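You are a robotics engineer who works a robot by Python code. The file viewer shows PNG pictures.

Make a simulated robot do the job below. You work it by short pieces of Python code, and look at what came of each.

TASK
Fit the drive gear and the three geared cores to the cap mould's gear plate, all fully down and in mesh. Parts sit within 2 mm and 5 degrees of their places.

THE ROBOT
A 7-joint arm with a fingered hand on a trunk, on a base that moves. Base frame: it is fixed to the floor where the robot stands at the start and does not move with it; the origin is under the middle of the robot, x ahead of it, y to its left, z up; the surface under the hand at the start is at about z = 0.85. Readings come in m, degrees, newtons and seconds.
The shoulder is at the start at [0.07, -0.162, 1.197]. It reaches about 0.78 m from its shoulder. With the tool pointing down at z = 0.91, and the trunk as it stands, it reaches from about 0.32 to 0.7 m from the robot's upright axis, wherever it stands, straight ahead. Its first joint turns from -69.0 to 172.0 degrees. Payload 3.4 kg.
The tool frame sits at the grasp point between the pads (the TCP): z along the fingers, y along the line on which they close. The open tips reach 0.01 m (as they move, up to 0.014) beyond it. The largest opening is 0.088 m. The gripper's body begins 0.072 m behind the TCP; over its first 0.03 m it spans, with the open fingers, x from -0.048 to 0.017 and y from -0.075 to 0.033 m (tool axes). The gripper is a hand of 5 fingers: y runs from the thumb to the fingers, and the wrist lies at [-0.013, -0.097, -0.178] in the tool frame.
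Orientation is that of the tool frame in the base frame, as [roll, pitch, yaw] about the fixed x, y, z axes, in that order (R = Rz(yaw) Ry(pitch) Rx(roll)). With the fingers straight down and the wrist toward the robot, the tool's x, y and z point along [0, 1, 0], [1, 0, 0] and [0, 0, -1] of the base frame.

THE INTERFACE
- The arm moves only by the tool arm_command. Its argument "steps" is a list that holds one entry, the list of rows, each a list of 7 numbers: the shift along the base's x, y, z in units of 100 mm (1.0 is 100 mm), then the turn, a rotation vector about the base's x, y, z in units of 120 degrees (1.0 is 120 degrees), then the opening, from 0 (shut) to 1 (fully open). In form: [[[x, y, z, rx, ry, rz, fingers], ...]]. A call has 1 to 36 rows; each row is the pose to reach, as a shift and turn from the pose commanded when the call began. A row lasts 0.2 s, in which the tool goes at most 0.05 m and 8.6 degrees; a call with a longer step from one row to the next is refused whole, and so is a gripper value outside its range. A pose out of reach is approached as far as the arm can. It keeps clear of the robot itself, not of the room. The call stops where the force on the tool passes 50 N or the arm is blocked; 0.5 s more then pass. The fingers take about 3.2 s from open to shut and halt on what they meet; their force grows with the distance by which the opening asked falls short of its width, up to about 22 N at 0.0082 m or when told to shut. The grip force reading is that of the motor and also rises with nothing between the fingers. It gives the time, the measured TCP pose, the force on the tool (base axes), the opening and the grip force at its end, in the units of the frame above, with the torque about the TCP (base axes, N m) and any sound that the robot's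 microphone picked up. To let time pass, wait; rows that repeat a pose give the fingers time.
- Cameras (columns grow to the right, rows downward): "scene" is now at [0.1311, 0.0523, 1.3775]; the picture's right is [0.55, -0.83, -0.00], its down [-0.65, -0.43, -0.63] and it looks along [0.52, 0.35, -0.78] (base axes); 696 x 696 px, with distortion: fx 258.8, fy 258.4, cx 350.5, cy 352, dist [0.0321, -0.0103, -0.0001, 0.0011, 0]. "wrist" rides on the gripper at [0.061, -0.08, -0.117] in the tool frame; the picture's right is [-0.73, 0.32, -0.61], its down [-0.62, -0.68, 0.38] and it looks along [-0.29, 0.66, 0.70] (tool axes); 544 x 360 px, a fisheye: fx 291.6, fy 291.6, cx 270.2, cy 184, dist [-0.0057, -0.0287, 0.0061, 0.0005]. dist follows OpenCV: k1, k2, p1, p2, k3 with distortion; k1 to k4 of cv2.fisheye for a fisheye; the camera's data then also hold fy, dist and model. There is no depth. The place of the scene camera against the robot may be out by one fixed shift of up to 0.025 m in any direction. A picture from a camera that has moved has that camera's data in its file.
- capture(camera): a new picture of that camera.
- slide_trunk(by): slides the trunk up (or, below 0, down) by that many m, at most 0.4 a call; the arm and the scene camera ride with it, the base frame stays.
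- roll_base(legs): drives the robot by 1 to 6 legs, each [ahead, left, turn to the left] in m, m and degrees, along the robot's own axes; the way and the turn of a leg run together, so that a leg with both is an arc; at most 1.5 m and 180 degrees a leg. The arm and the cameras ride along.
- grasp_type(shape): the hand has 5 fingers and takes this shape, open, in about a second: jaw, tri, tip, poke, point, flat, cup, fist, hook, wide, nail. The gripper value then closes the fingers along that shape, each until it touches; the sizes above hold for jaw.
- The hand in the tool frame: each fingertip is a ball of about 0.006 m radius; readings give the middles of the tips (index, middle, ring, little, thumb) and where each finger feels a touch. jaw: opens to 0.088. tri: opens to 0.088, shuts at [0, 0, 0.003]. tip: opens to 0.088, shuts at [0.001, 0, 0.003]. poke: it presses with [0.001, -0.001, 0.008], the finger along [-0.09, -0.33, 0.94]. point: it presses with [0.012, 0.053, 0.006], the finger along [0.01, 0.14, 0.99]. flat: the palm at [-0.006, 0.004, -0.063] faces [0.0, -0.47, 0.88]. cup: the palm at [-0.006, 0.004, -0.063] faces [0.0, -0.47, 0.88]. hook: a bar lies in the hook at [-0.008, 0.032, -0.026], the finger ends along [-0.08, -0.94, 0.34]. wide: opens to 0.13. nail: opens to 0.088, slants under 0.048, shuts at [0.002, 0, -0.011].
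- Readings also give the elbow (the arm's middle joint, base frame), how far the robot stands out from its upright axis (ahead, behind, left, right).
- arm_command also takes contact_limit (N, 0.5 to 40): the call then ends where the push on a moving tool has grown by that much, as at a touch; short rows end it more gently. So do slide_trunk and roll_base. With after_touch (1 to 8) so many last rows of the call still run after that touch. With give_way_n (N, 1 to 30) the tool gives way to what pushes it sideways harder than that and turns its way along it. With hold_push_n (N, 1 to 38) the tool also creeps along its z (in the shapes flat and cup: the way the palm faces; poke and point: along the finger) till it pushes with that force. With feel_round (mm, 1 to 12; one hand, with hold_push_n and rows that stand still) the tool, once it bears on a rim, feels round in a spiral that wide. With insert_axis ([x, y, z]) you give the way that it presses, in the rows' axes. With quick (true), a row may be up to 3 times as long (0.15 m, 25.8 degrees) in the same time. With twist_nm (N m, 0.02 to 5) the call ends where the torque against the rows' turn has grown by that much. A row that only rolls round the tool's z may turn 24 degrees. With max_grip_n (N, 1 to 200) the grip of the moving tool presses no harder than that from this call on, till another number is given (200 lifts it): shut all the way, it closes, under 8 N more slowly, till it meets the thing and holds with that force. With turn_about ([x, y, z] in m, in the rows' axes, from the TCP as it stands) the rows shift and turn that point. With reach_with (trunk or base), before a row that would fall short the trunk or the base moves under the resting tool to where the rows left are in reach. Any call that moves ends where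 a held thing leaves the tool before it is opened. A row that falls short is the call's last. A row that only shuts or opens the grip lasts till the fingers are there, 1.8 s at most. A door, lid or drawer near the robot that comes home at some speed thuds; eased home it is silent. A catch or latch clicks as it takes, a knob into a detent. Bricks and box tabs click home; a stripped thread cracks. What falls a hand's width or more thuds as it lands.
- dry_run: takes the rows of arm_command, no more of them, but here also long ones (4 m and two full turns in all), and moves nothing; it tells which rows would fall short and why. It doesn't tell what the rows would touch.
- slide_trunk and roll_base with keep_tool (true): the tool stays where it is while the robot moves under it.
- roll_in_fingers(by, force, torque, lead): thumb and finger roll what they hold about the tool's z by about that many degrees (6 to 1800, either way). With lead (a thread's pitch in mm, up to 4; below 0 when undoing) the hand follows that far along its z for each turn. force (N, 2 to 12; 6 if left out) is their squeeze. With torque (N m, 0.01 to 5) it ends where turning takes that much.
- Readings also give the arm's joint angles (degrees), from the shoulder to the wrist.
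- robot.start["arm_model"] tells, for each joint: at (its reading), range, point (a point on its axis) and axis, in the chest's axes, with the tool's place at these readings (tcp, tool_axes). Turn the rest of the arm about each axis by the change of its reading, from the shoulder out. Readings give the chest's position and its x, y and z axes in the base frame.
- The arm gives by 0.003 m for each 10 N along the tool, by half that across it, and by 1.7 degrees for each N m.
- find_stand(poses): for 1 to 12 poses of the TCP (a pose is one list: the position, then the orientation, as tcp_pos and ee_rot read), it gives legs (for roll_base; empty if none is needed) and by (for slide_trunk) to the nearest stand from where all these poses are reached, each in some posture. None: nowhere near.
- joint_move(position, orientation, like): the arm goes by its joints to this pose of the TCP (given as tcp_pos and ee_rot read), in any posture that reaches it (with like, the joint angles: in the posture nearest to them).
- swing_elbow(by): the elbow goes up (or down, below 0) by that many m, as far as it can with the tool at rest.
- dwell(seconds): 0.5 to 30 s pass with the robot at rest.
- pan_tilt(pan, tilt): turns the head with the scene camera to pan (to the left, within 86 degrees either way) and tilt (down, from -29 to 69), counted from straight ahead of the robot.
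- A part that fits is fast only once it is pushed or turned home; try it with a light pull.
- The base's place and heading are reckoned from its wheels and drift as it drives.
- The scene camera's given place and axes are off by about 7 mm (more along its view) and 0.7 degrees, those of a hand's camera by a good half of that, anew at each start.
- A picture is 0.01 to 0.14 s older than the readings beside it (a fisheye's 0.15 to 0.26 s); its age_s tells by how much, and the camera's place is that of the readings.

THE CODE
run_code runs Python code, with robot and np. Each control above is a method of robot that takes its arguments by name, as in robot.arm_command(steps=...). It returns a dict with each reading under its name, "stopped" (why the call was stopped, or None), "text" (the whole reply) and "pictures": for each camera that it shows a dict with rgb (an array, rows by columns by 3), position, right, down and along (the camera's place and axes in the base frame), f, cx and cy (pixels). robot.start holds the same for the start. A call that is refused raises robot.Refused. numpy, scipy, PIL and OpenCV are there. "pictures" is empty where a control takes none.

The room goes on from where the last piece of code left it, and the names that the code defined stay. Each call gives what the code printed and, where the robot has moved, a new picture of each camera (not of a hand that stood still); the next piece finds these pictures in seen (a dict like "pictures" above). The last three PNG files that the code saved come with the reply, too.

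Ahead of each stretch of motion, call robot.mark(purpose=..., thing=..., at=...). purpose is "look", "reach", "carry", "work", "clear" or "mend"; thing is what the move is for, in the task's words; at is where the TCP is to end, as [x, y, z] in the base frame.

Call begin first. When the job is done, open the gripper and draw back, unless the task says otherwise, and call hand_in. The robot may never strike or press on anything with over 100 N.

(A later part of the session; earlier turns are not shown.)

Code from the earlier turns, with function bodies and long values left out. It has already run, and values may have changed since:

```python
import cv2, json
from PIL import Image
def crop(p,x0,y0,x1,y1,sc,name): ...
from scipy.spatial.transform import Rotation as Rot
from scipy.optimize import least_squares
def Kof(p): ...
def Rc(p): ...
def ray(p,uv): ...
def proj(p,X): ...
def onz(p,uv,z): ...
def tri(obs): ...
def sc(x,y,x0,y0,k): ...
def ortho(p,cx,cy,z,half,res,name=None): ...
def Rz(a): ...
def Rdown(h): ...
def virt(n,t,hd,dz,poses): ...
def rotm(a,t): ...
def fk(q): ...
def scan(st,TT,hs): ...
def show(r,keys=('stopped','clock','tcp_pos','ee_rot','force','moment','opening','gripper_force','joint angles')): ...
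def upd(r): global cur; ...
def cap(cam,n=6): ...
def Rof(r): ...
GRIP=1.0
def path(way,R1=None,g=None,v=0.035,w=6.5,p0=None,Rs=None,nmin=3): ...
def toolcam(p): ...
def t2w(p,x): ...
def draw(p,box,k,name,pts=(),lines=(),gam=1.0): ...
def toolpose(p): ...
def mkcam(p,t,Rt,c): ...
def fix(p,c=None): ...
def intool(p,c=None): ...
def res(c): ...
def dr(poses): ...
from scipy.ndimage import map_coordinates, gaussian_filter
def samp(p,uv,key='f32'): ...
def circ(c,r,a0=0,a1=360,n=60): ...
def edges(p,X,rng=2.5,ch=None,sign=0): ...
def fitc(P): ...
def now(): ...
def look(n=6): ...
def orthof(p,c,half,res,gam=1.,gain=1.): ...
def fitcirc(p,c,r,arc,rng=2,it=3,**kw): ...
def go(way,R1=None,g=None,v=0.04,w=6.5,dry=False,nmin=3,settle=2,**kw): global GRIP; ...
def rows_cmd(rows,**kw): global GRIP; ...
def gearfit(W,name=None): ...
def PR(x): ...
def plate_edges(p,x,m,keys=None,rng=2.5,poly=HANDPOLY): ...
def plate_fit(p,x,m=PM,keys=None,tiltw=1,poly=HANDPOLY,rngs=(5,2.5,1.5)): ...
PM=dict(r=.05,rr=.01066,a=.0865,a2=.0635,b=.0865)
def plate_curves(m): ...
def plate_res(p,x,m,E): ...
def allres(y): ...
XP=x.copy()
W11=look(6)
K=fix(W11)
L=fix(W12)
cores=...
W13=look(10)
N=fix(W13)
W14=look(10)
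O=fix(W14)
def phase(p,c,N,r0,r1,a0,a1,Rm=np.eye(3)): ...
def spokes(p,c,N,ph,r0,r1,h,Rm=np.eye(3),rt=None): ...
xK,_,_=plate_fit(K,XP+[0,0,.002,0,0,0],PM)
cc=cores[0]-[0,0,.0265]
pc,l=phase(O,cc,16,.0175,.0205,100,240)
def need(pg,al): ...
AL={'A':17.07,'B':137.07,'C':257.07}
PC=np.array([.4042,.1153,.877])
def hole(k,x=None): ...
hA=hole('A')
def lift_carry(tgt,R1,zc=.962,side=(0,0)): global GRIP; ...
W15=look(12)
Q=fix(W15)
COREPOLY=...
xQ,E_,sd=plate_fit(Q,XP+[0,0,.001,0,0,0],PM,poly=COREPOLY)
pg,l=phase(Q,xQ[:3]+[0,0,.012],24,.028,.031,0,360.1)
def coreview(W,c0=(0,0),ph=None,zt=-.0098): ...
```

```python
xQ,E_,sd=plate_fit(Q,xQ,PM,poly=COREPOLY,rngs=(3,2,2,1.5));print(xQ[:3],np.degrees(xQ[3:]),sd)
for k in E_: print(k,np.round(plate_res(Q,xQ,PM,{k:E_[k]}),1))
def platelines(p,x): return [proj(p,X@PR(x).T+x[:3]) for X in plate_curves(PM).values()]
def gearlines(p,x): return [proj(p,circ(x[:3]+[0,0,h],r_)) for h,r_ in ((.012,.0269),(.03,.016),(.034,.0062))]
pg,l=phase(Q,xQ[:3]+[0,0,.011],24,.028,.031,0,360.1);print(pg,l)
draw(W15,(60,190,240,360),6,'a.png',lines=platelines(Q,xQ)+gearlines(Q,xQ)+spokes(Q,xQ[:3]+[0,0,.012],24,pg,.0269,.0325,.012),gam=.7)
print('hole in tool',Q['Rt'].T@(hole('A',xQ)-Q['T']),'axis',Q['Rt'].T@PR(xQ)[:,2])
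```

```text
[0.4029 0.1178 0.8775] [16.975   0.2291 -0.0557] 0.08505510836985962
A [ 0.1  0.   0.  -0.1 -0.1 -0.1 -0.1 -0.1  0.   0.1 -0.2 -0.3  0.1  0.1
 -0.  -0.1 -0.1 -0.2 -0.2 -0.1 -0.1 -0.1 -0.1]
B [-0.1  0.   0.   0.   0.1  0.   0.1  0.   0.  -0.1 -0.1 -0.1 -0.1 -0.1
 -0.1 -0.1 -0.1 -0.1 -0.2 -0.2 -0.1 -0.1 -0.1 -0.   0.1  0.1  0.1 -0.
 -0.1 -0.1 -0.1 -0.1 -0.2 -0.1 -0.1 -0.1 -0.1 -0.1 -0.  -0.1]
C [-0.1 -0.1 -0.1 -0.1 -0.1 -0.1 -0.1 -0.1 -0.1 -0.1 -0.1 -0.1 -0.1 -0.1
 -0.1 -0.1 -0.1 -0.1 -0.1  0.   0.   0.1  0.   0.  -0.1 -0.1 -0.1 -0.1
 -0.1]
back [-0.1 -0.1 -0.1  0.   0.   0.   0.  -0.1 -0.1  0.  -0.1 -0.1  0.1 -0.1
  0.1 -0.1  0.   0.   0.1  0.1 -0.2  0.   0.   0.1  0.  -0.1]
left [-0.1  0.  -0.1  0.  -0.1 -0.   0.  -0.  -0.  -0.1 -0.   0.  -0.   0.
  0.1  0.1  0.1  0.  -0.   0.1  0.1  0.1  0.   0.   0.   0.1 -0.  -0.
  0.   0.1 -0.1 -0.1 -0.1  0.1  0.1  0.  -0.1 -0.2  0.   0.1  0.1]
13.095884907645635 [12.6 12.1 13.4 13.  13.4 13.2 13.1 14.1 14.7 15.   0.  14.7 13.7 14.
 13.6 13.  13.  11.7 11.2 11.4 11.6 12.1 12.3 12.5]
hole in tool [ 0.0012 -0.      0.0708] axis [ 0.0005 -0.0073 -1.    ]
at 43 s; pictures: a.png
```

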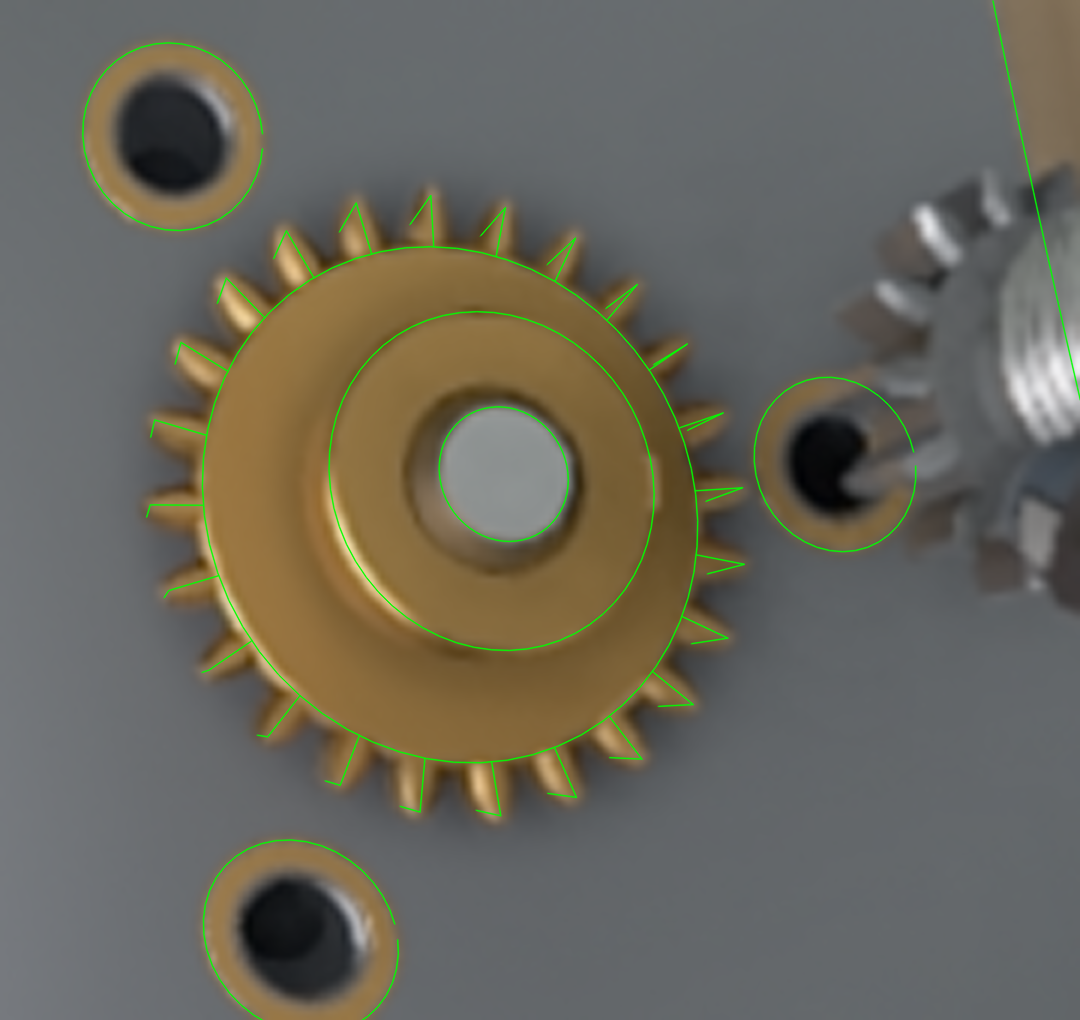

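```python
def insert(dxy,depth,over=.004,lim=5,dyaw=0):
    ds=[.002,.005]
    while ds[-1]<depth+over-1e-6: ds.append(min(depth+over,ds[-1]+(.004 if ds[-1]<depth-.032 else .003 if ds[-1]<depth-.005 else .002)))
    rows=[[dxy[0]*10*min(1,(i+1)/3),dxy[1]*10*min(1,(i+1)/3),-d*10,0,0,dyaw/120*min(1,(i+1)/3),GRIP] for i,d in enumerate(ds)]
    r=rows_cmd(rows,contact_limit=lim); show(r); print(len(rows),np.round(ds,3)); return r
r=insert((-.0007,-.0004),.042)
W16=look(10);U=fix(W16)
xU,E_,sd=plate_fit(U,xQ,PM,poly=COREPOLY,keys=('B','C','back','left'),rngs=(5,3,2,1.5));print(xU[:3],np.degrees(xU[3:]),sd)
print('hole in tool',U['Rt'].T@(hole('A',xU)-U['T']))
def corelines(p,c): return [proj(p,circ(c+[0,0,h],r_)) for h,r_ in ((.0,.0218),(.012,.0163),(.0385,.0129))]
draw(W16,(100,180,310,340),6,'a.png',lines=corelines(U,hole('A',xU)),gam=.7)
```

```text
{'stopped': "stopped in row 16: the force on the tool changed by as much as was asked; the commanded pose now lies on the row's line, as far along as the tool got", 'clock': 46.6, 'tcp_pos': [0.451, 0.1302, 0.908], 'ee_rot': [-179.9, -0.2, 155.3], 'force': [0.0, -0.6, 1.4], 'moment': [0.05, -0.01, 0.0], 'opening': 0.0171, 'gripper_force': 16.3, 'joint angles': [88.0, 55.9, -109.4, 76.9, 109.6, -34.4, -25.1]}
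16 [0.002 0.005 0.009 0.013 0.016 0.019 0.022 0.025 0.028 0.031 0.034 0.037
 0.04  0.042 0.044 0.046]
rest [0.4487 0.1299 0.9088] [-179.98    0.03  155.39]
[0.4014 0.1165 0.8784] [17.0805  0.283  -0.1306] 0.0916022013251259
hole in tool [0.0001 0.0014 0.0302]
at 47 s; pictures: scene, wrist, a.png
```

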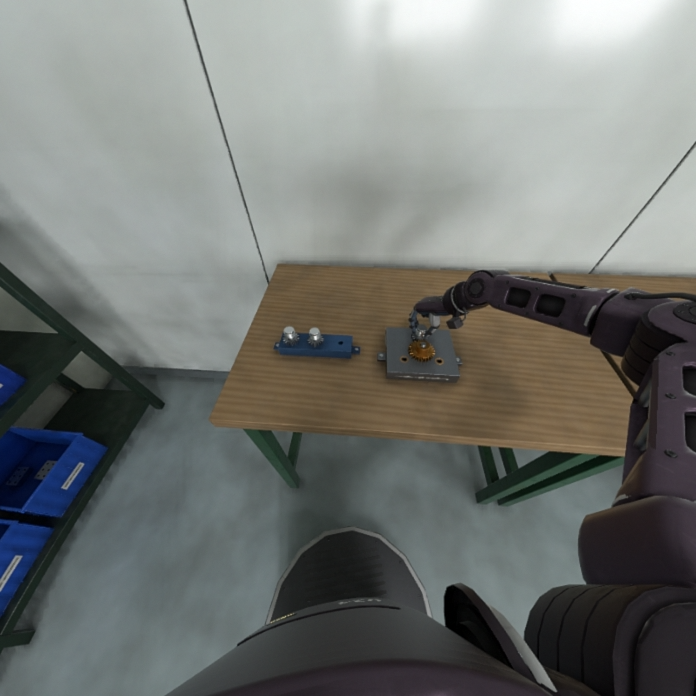

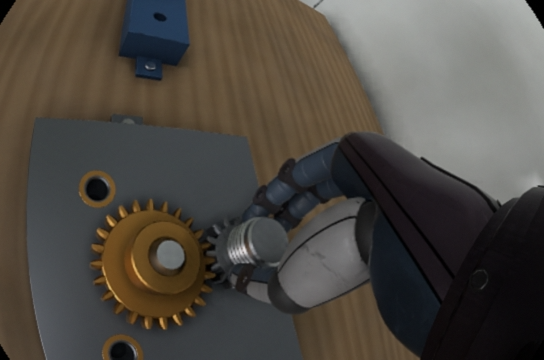

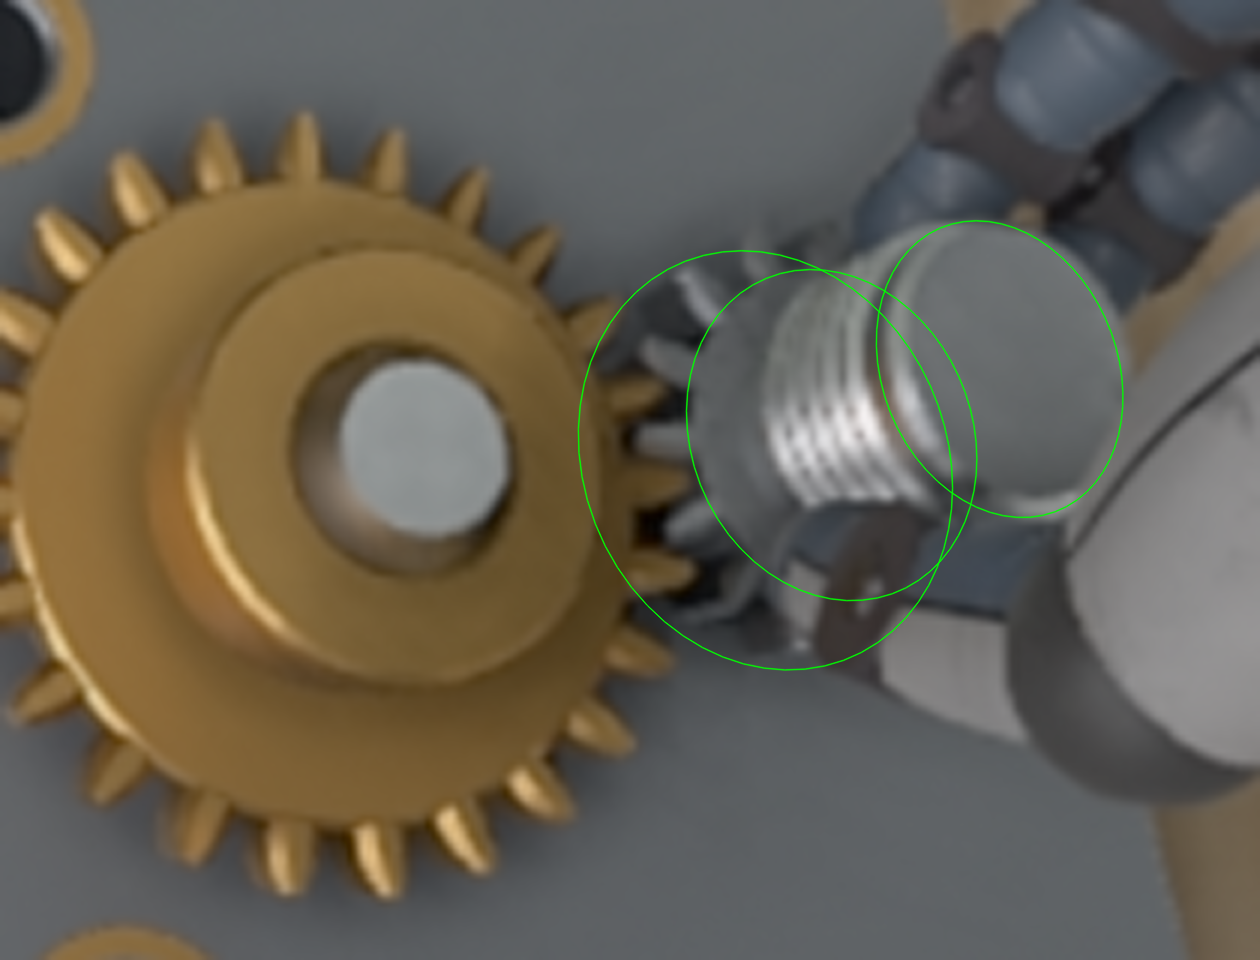

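```python
p0,_=now()
robot.mark(purpose='work',thing='first geared core',at=[float(p0[0]),float(p0[1]),.907])
r=rows_cmd([[0,0,0,0,0,0,GRIP]]*5,hold_push_n=7); show(r); print(r.get('mean force'))
W17=look(8);V=fix(W17)
xV,E_,sd=plate_fit(V,xU,PM,poly=COREPOLY,keys=('B','C','back','left'),rngs=(5,3,2,1.5));print(xV[:3],np.degrees(xV[3:]),sd)
print('hole in tool',V['Rt'].T@(hole('A',xV)-V['T']))
print(phase(V,xV[:3]+[0,0,.011],24,.028,.031,60,345))
draw(W17,(150,190,310,320),6,'a.png',lines=corelines(V,hole('A',xV)),gam=.7)
for i in (1,2):
    cc=cores[i]-[0,0,.0275]
    for p in (L,N,O):
        az=np.degrees(np.arctan2(*(p['position']-cc)[1::-1]))
        print(i,phase(p,cc,16,.0175,.0205,az-102,az+102))
```

```text
{'stopped': None, 'clock': 47.9, 'tcp_pos': [0.4508, 0.1294, 0.9088], 'ee_rot': [179.9, -0.1, 155.6], 'force': [-0.7, -0.5, 5.5], 'moment': [-0.01, 0.0, 0.04], 'opening': 0.0189, 'gripper_force': 17.4, 'joint angles': [87.6, 55.9, -109.0, 76.6, 109.8, -34.2, -25.7]}
[-0.5, -0.36, 3.09]
rest [0.4481 0.1303 0.9088] [179.78   0.12 155.61]
[0.4007 0.117  0.8789] [17.1621  0.2825 -0.1574] 0.09245791137717985
hole in tool [0.0003 0.0014 0.0297]
(np.float64(13.116604427393106), array([13.2, 12.2, 13.4, 13.4, 14.3, 14.9,  0.1, 14.7, 14. , 13.8, 13.6,
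       13.2, 12.8, 11.7, 11.7, 11.4, 11.5, 12. , 12.3]))
1 (np.float64(19.735885571250087), array([15.4, 18.1, 18.8, 19.2, 19.4, 20.5, 19.7,  0. ,  1.8]))
1 (np.float64(18.647248397566198), array([16.4, 17.3, 18.3, 16.4, 18.4, 17.3, 19.6, 22. ,  2. ]))
1 (np.float64(19.735481512478028), array([17.2, 19.3, 20.4, 18.4, 20.3, 18.2, 19.3, 21.6,  0.9]))
2 (np.float64(13.971213809102732), array([12.3, 13.4, 13.8, 12.3, 14.1, 12.2, 13.3, 16.9, 19.5]))
2 (np.float64(13.94473071559793), array([13.3, 13.3, 13.4, 14. , 13.6, 11.9, 12.5, 16. , 19.1]))
2 (np.float64(14.977287603998768), array([14.4, 16.8, 15.5, 16.3, 15.5, 12.9, 11.9, 14.3, 16.8]))
at 48 s; pictures: scene, wrist, a.png
```

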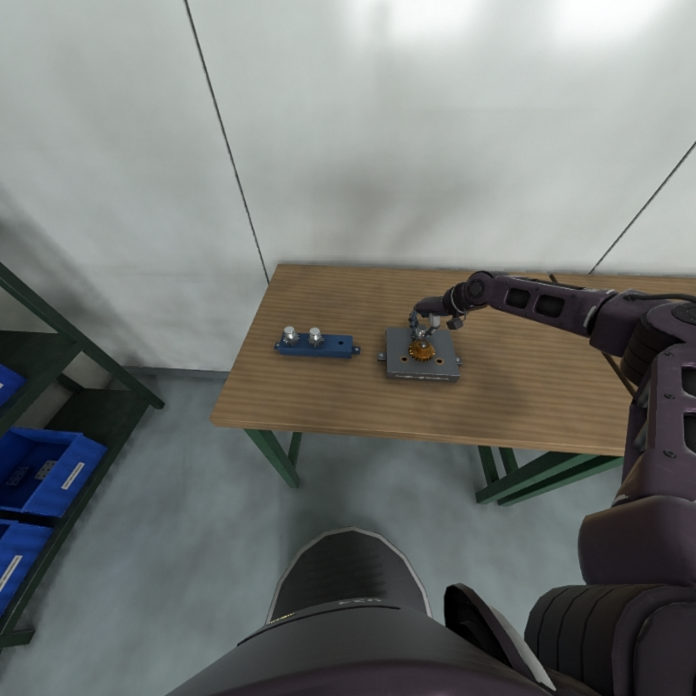

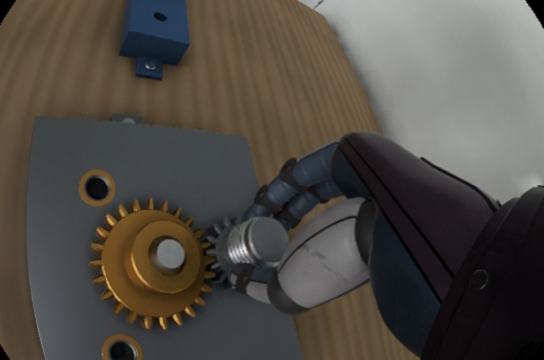

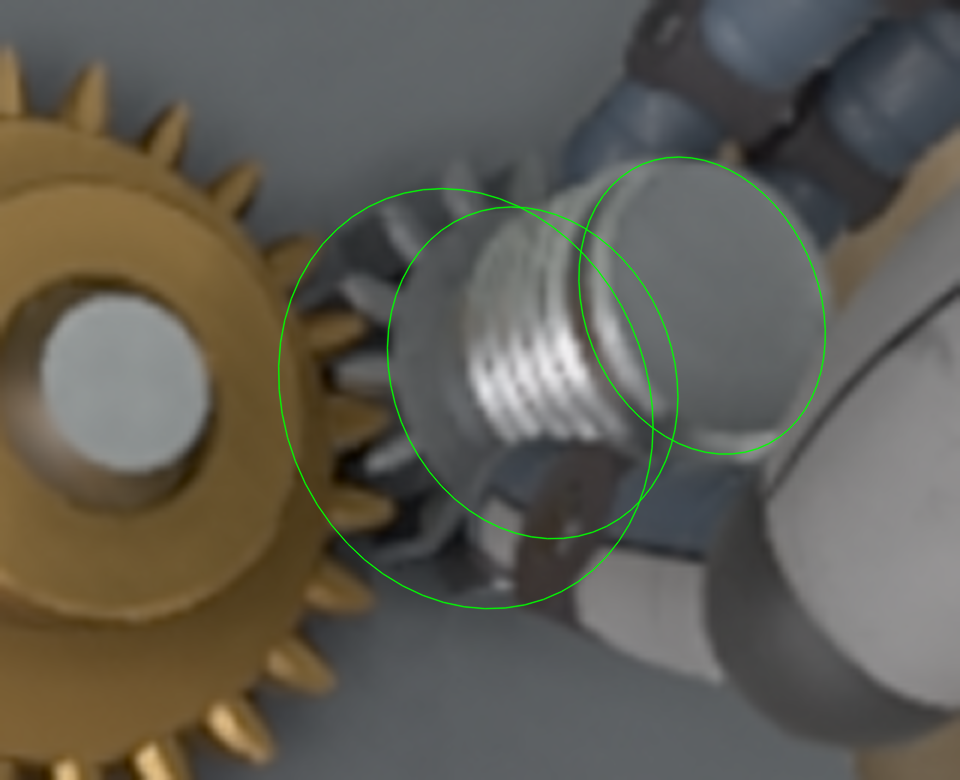

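```python
p0,_=now()
robot.mark(purpose='clear',thing='first geared core',at=[float(p0[0]),float(p0[1]),.95])
r=rows_cmd([[0,0,0,0,0,0,.47]]); show(r)
c2=cores[1]
robot.mark(purpose='reach',thing='second geared core',at=[float(c2[0]),float(c2[1]),.907])
def rise_go(tgt,R1,zc=.956):
    p0,Rs=now()
    up=[.003,.011,.023]
    rows=[[0,0,u*10,0,0,0,GRIP] for u in up]
    p1=p0+[0,0,up[-1]]; d=np.array(tgt)-p1
    r2=path([[*(p1+.05*d)[:2],zc-.008],[*(p1+.4*d)[:2],zc+.004],[*(p1+.9*d)[:2],zc-.006],tgt],R1,None,.035,6,p1,Rs)
    for r_ in r2: r_[2]+=up[-1]*10
    rows+=r2[1:]+[r2[-1]]*3
    dd=robot.dry_run(steps=[[[float(x) for x in r_] for r_ in rows]])['text'].split('\n')[0]
    if not dd.startswith('every'): print(dd); return None
    r=rows_cmd(rows); show(r); return r
r=rise_go([c2[0],c2[1],.933],Rdown(35))
W18=look(10);Y=fix(W18)
draw(W18,(100,40,330,350),3.5,'a.png',lines=corelines(Y,cores[1]-[0,0,.0385])+corelines(Y,cores[2]-[0,0,.0385]),gam=.7)
```

```text
{'stopped': None, 'clock': 50.7, 'tcp_pos': [0.4511, 0.1296, 0.9093], 'ee_rot': [-180.0, -0.2, 155.5], 'force': [1.2, -0.1, 0.3], 'moment': [0.02, -0.01, -0.03], 'opening': 0.0422, 'gripper_force': 0.0, 'joint angles': [87.9, 56.0, -109.1, 77.0, 109.5, -34.4, -25.1]}
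{'stopped': None, 'clock': 54.4, 'tcp_pos': [0.3498, 0.3805, 0.9315], 'ee_rot': [179.9, 0.0, 125.0], 'force': [0.0, -0.4, -0.3], 'moment': [-0.01, 0.04, 0.01], 'opening': 0.0422, 'gripper_force': 0.0, 'joint angles': [93.5, 17.6, -113.8, 80.6, 58.4, -52.4, 75.9]}
rest [0.3471 0.3822 0.9301] [179.82   0.03 125.2 ]
at 54 s; pictures: scene, wrist, a.png
```

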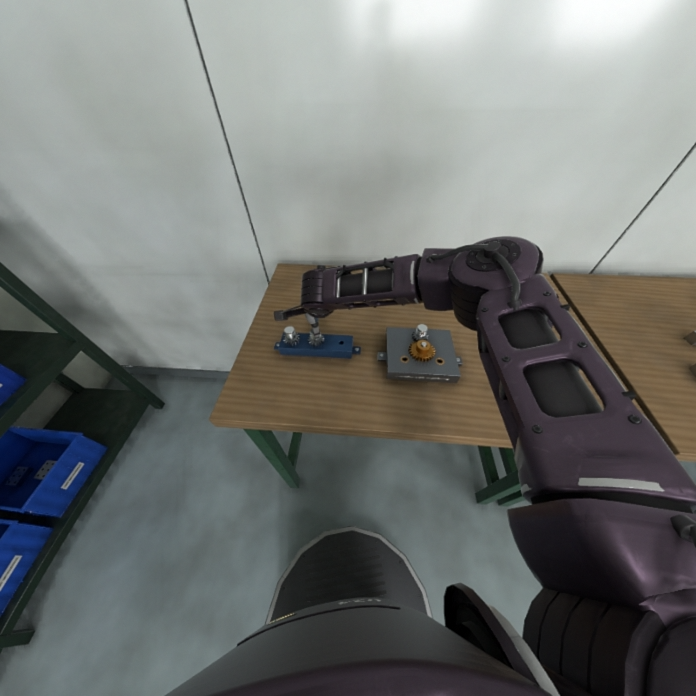

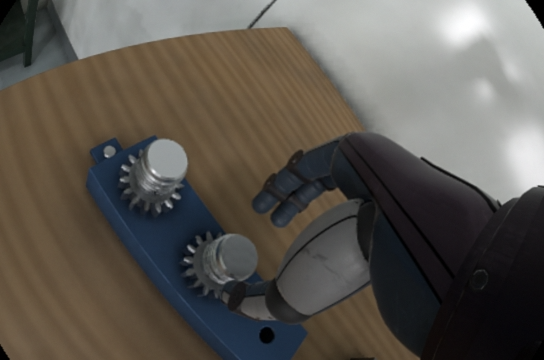

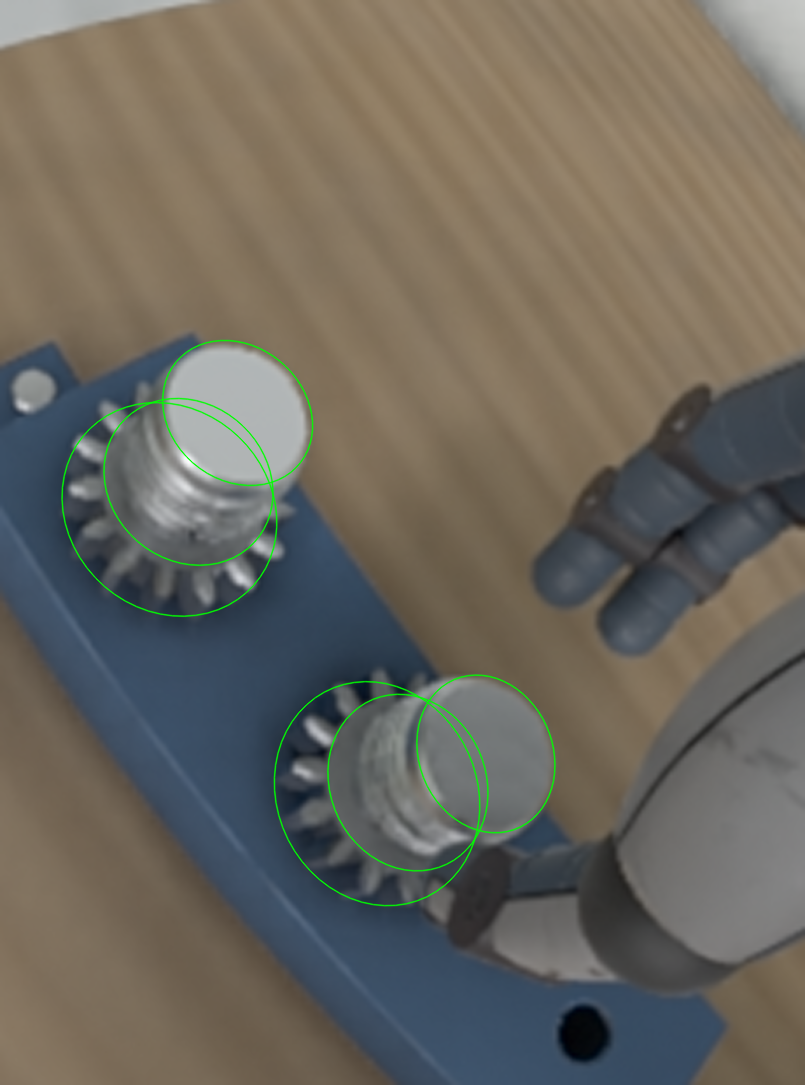

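```python
r=go([[.3442,.3811,.921],[.3441,.3810,.9075]],Rdown(35),v=0.01,settle=2,contact_limit=5)
W19=look(10);Z=fix(W19)
def topfit(W,zt):
    p=intool(W); c=onz(p,proj(p,[0,0,zt]),zt)[:2]
    for it in range(3):
        e,w=edges(p,circ([*c,zt],.0129,50,165),3,ch=np.ones(3)); P=onz(p,e,zt)
        c=least_squares(lambda c:(np.hypot(*(P[:,:2]-c).T)-.0129)*np.sqrt(w/w.max()),c,loss='soft_l1',f_scale=.0002,x_scale=.001).x
    return c
print(topfit(W19,Z['T'][2]-.9155),topfit(W13,N['T'][2]-.9155),topfit(W14,O['T'][2]-.9155),topfit(W15,-.0098))
Image.fromarray(np.hstack([coreview(W19,zt=Z['T'][2]-.9155),coreview(W13,zt=N['T'][2]-.9155)])).save('a.png')
```

```text
{'stopped': None, 'clock': 56.0, 'tcp_pos': [0.3453, 0.3789, 0.9064], 'ee_rot': [180.0, 0.0, 125.1], 'force': [0.5, -0.6, 0.1], 'moment': [0.02, -0.03, -0.01], 'opening': 0.0422, 'gripper_force': 0.0, 'joint angles': [91.9, 16.8, -116.1, 80.2, 55.8, -50.5, 79.0]}
rest [0.3437 0.3801 0.9065] [179.83   0.1  125.08]
[-0.0012  0.0015] [-0.  0.] [-0.  0.] [0. 0.]
at 56 s; pictures: scene, wrist, a.png
```

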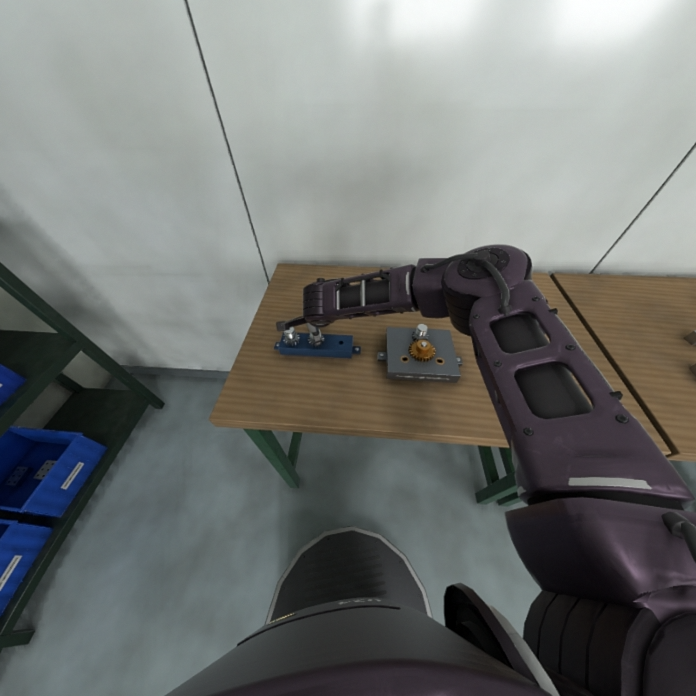

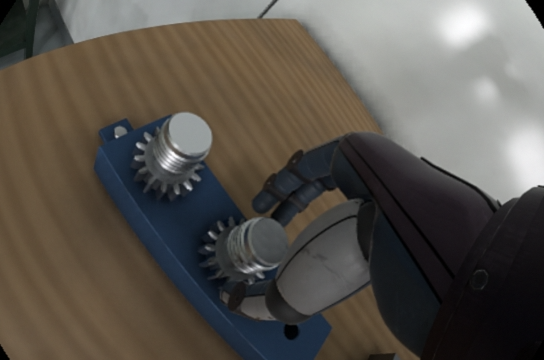

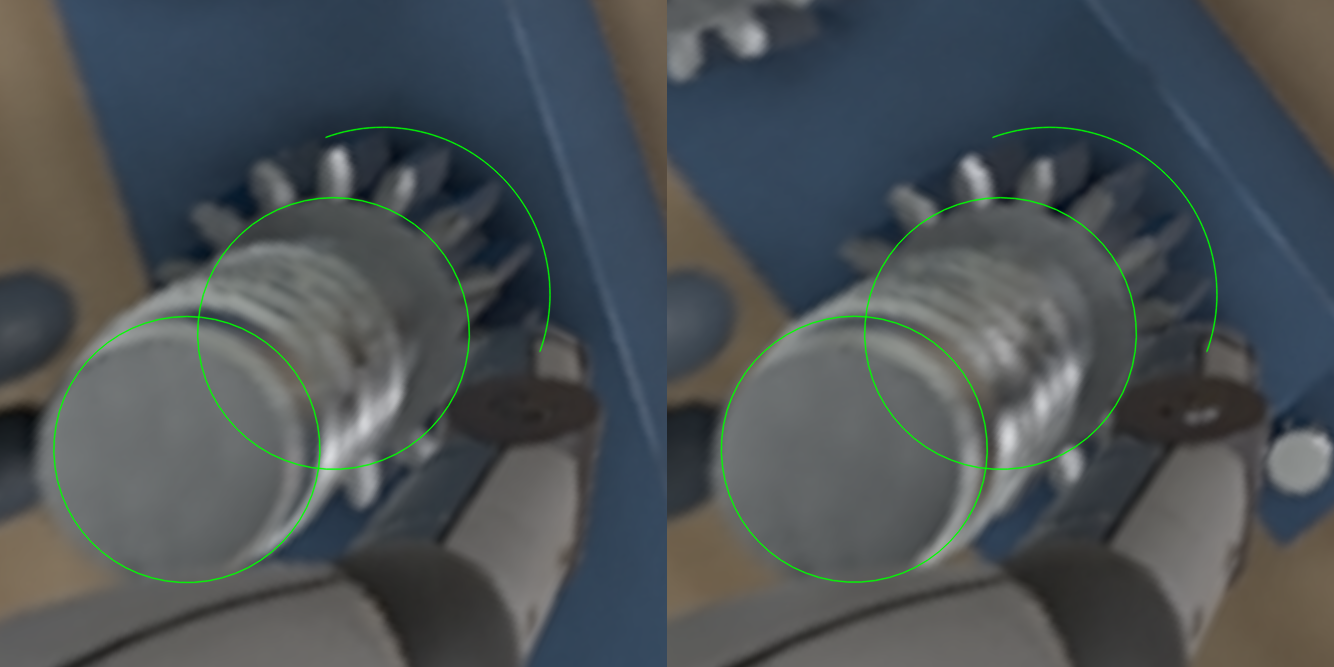

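```python
r=rows_cmd([[0,0,0,0,0,0,.14]]*3); show(r); print(r['touch'],r.get('mean force'))
W20=look(8)
ps,l=phase(intool(W20),[0,.0007,.0175],16,.0175,.0205,-100,40);print(ps,l)
def lift_carry(way,R1):
    p0,Rs=now()
    up=[.002,.006,.012,.02,.029,.038]
    rows=[[0,0,u*10,0,0,0,GRIP] for u in up]
    p1=p0+[0,0,up[-1]]
    r2=path(way,R1,None,.032,6,p1,Rs)
    for r_ in r2: r_[2]+=up[-1]*10
    rows+=r2[1:]+[r2[-1]]*3
    dd=robot.dry_run(steps=[[[float(x) for x in r_] for r_ in rows]])['text'].split('\n')[0]
    if not dd.startswith('every'): print(dd); return None
    r=rows_cmd(rows); show(r); print(r.get('mean force'),r.get('touch'),r['fingertips']); return r
def yawfor(k,ps,near,pg=13.1):
    y=need(pg,AL[k])+ps; return near+((y-near+11.25)%22.5-11.25)
PC=np.array([.4035,.116,.877]); hC=hole('C'); yw=yawfor('C',ps,108); print(hC,yw)
if sum(t is not None for t in r['touch'])==3 and r['opening']>.015:
    robot.mark(purpose='carry',thing='second geared core',at=[float(hC[0]),float(hC[1]),.907])
    r=lift_carry([[.349,.35,.972],[.376,.18,.987],[hC[0]-.002,hC[1]+.014,.975],[hC[0],hC[1],.948]],Rot.from_euler('xyz',[179.8,0,yw],degrees=True))
    W21=look(12);Q2=fix(W21)
    draw(W21,(60,130,330,360),4,'a.png',gam=.7)
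```

```text
{'stopped': None, 'clock': 57.7, 'tcp_pos': [0.3451, 0.3786, 0.9063], 'ee_rot': [179.8, 0.1, 124.9], 'force': [-0.5, -0.2, 0.3], 'moment': [-0.04, 0.0, 0.0], 'opening': 0.0206, 'gripper_force': 13.5, 'joint angles': [91.9, 16.8, -116.1, 80.2, 55.8, -50.5, 79.0]}
[[0.0061, 0.0122, 0.003], [-0.006, 0.0121, 0.0023], None, None, [-0.0004, -0.0129, 0.0032]] [-1.11, -0.75, 0.08]
rest [0.3436 0.3797 0.9064] [179.85   0.09 125.06]
18.745971008035355 [15.3 15.3 18.2 20.  21.   0.1]
[0.3923 0.0673 0.877 ] 113.02097100803533
{'stopped': None, 'clock': 62.8, 'tcp_pos': [0.3937, 0.066, 0.9493], 'ee_rot': [-179.8, -0.1, 112.9], 'force': [0.6, 0.1, -2.5], 'moment': [0.0, -0.01, 0.02], 'opening': 0.0191, 'gripper_force': 19.1, 'joint angles': [106.1, 70.9, -123.5, 113.5, 51.9, -50.7, 66.6]}
[0.09, 0.05, -2.39] [[0.0058, 0.0126, 0.0023], [-0.0064, 0.0128, 0.0021], None, None, [0.0002, -0.0115, 0.0016]] [[0.0067, 0.0164, 0.0024], [-0.0072, 0.0156, 0.0015], [-0.0212, -0.0045, -0.0544], [-0.0314, -0.0041, -0.0592], [0.0003, -0.0163, 0.0027]]
rest [0.3932 0.0674 0.9483] [-179.85   -0.04  113.1 ]
at 63 s; pictures: scene, wrist, a.png
```

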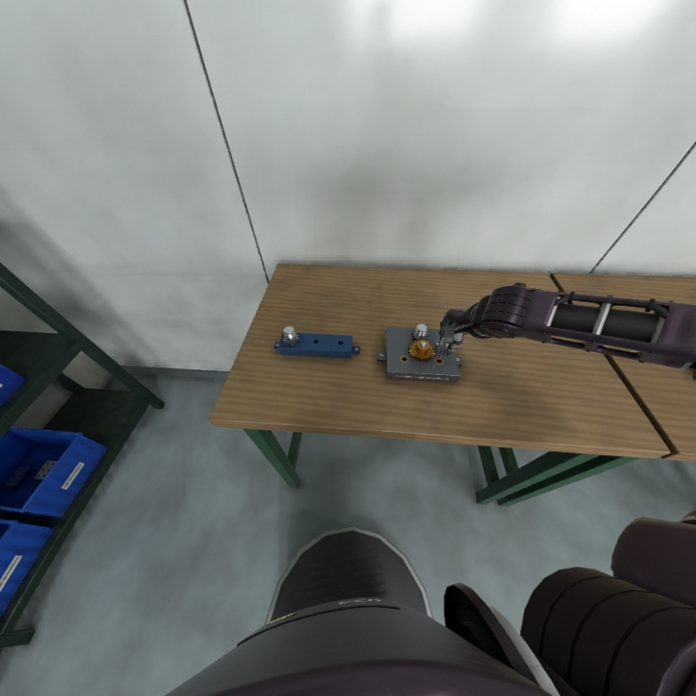

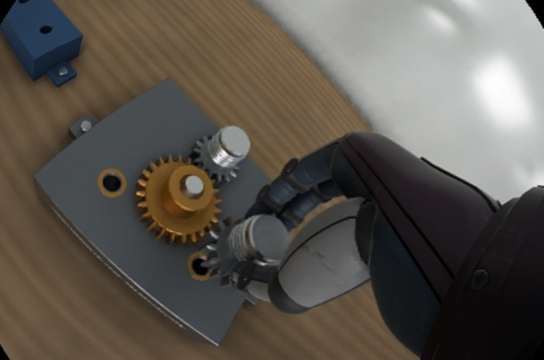

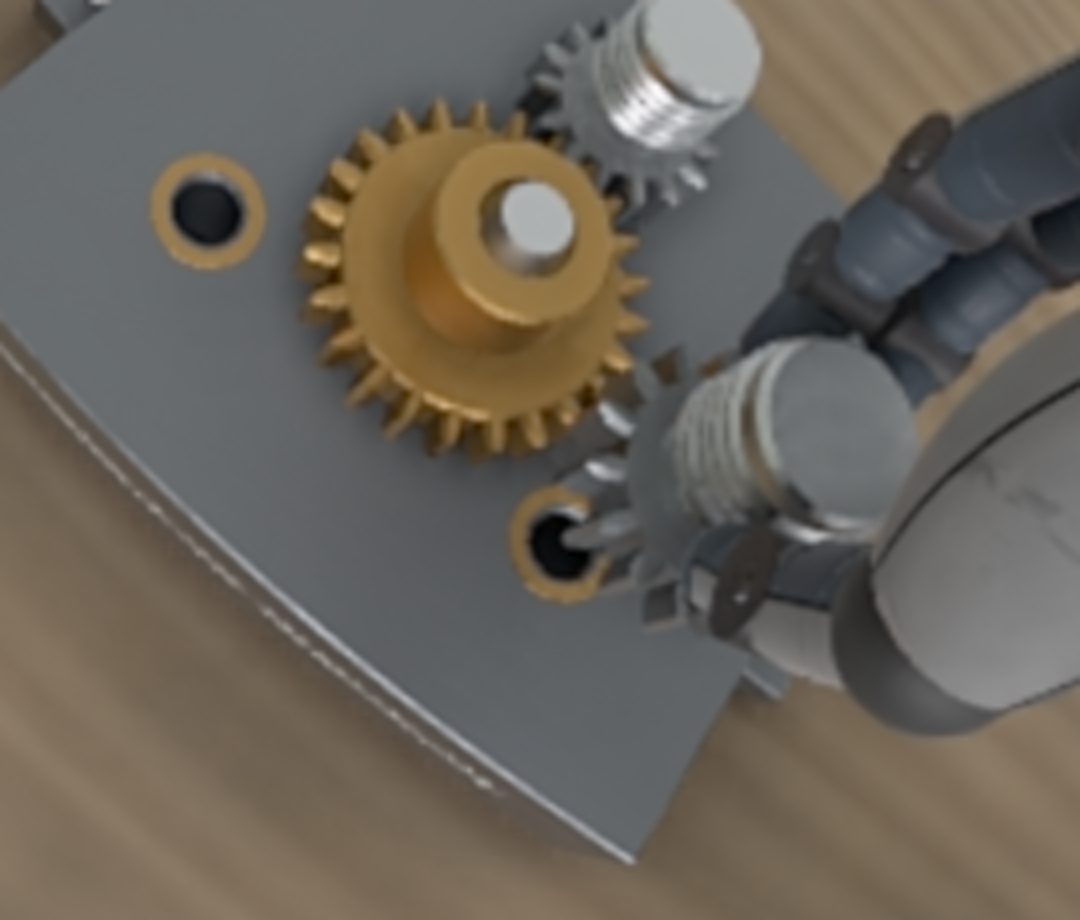

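```python
x2,E_,sd=plate_fit(Q2,np.r_[PC,np.radians(17.07),0,0],PM,poly=COREPOLY,keys=('B','C','back','left','right'),rngs=(5,3,2,1.5));print(x2[:3],np.degrees(x2[3:]),sd,{k:len(v) for k,v in E_.items()})
print('hole in tool',Q2['Rt'].T@(hole('C',x2)-Q2['T']),'axis',Q2['Rt'].T@PR(x2)[:,2])
pg,l=phase(Q2,x2[:3]+[0,0,.011],24,.028,.031,45,290);print(pg,l,need(pg,np.degrees(x2[3])+240))
print(phase(intool(W21),[0,.0007,.0175],16,.0175,.0205,-100,40))
Image.fromarray(np.hstack([coreview(W20,zt=-.009),coreview(W21,zt=-.009)])).save('a.png')
draw(W21,(90,110,300,300),5.5,'b.png',lines=platelines(Q2,x2)+gearlines(Q2,x2)+corelines(Q2,hole('A',x2))+spokes(Q2,x2[:3]+[0,0,.012],24,pg,.0269,.0325,.012),gam=.7)
# label on the plate's front
def label(p,x,name):
    ys=np.arange(.075,-.075,-.0001);zs=np.arange(0,-.028,-.0001)
    X=np.stack([np.full((len(zs),len(ys)),-PM['a2']),ys[None]+0*zs[:,None],zs[:,None]+0*ys[None]],-1).reshape(-1,3)@PR(x).T+x[:3]
    Image.fromarray(np.clip(samp(p,proj(p,X)).reshape(len(zs),len(ys),3)*2,0,255).astype(np.uint8)).save(name)
label(Q2,x2,'c.png')
```

```text
[0.4053 0.1173 0.8773] [17.1853  0.1023 -0.2684] 0.12801733756107345 {'B': 40, 'C': 21, 'back': 28, 'left': 40, 'right': 11}
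hole in tool [0.0006 0.0016 0.0711] axis [ 0.0009 -0.0076 -1.    ]
13.750314111242547 [13.3 13.1 12.7 12.9 13.6 14.2 14.8 14.7 14.1 14.2 14.8 13.8 13.7 13.1
 12.5 14.5] 3.5877303955596744
(np.float64(18.26052574367082), array([14.7, 15.1, 17.4, 19.2, 20.6,  0.4]))
at 63 s; pictures: a.png, b.png, c.png
```

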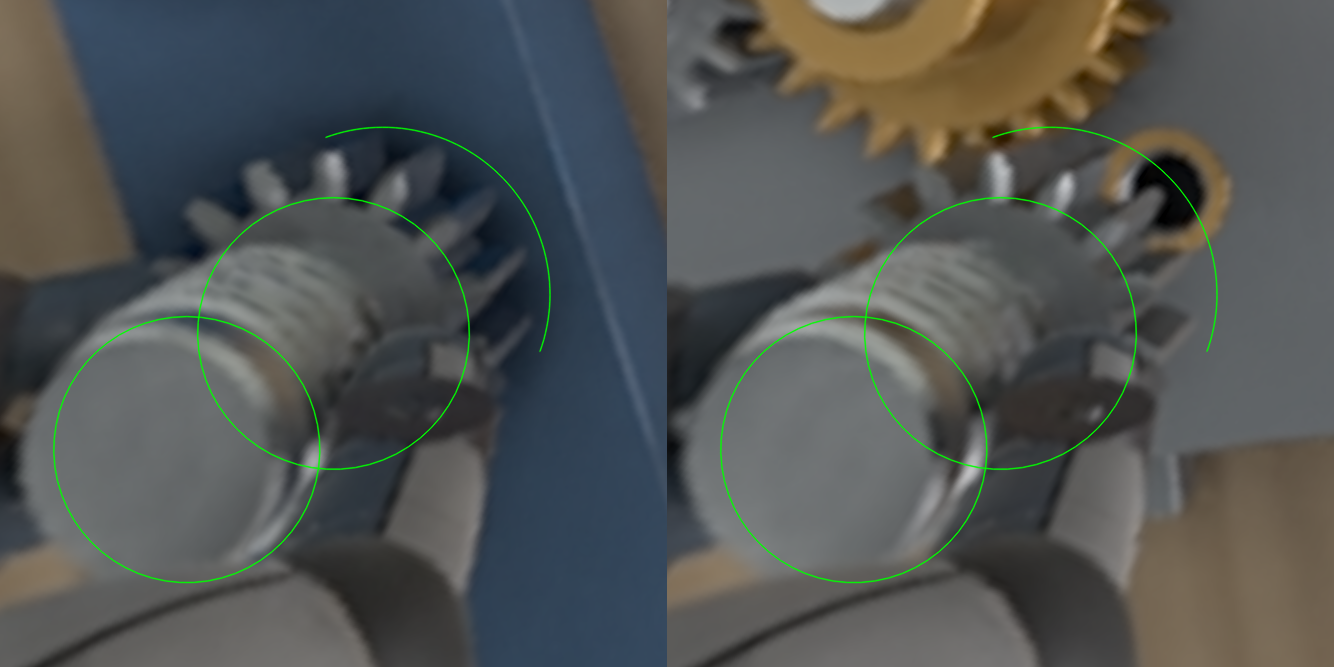

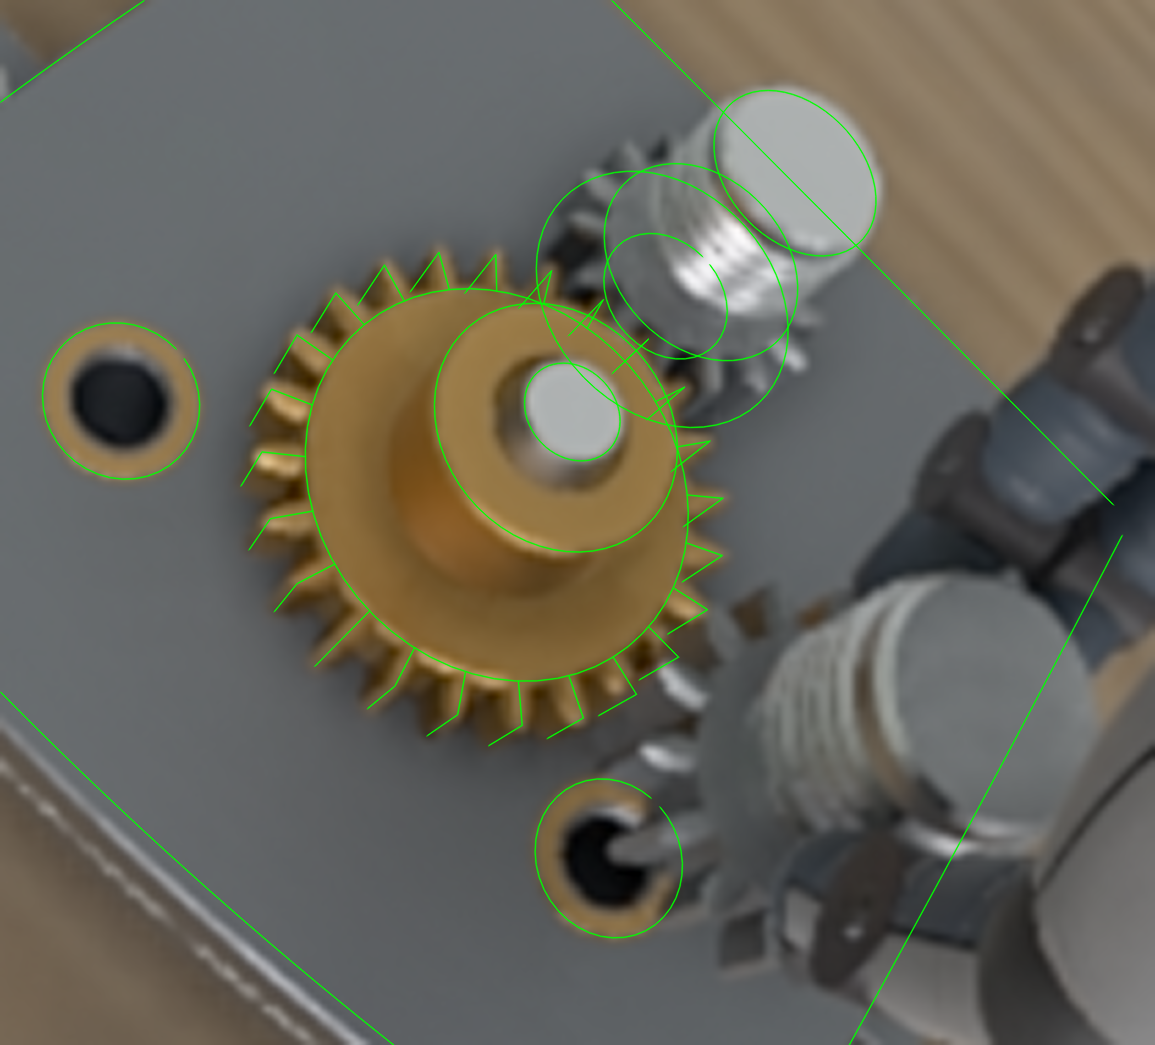

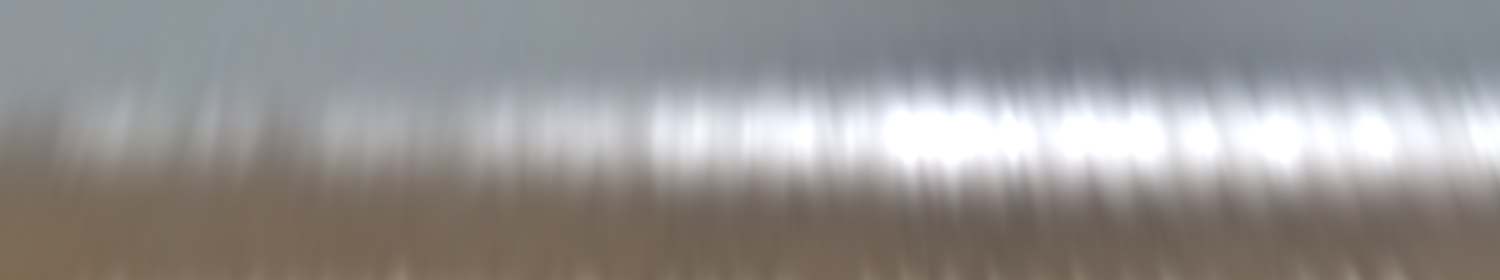

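```python
def insert(dxy,depth,over=.004,lim=5,rv=(0,0,0)):
    ds=[.002,.005]
    while ds[-1]<depth+over-1e-6: ds.append(min(depth+over,ds[-1]+(.004 if ds[-1]<depth-.032 else .003 if ds[-1]<depth-.005 else .002)))
    rows=[]
    for i,d in enumerate(ds):
        e=min(1,(i+1)/3); rows.append([dxy[0]*10*e,dxy[1]*10*e,-d*10,*(np.array(rv)/120*e),GRIP])
    r=rows_cmd(rows,contact_limit=lim); show(r); print(len(rows),np.round(ds,3)); return r
r=insert((-.0002,.0009),.043,rv=(.275,-.644,0))
W22=look(10);U2=fix(W22)
x3,E_,sd=plate_fit(U2,x2,PM,poly=COREPOLY,keys=('B','back','left','right'),rngs=(6,3,2,1.5));print(x3[:3],np.degrees(x3[3:]),sd)
print('hole in tool',U2['Rt'].T@(hole('C',x3)-U2['T']))
draw(W22,(120,110,320,320),5,'a.png',lines=corelines(U2,hole('C',x3))+gearlines(U2,x3),gam=.7)
```

```text
{'stopped': "stopped in row 8: the force on the tool changed by as much as was asked; the commanded pose now lies on the row's line, as far along as the tool got", 'clock': 65.0, 'tcp_pos': [0.3942, 0.0669, 0.9312], 'ee_rot': [179.4, -0.3, 112.8], 'force': [0.1, -0.8, -1.8], 'moment': [-0.02, 0.03, -0.02], 'opening': 0.0196, 'gripper_force': 18.7, 'joint angles': [100.4, 70.9, -120.6, 112.8, 47.4, -49.2, 69.1]}
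17 [0.002 0.005 0.009 0.013 0.016 0.019 0.022 0.025 0.028 0.031 0.034 0.037
 0.04  0.042 0.044 0.046 0.047]
rest [0.3934 0.068  0.9315] [179.23  -0.11 112.98]
[0.4046 0.1165 0.8787] [17.0903  0.0609 -0.4087] 0.08316236564606469
hole in tool [-0.0003 -0.0008  0.053 ]
at 65 s; pictures: scene, wrist, a.png
```

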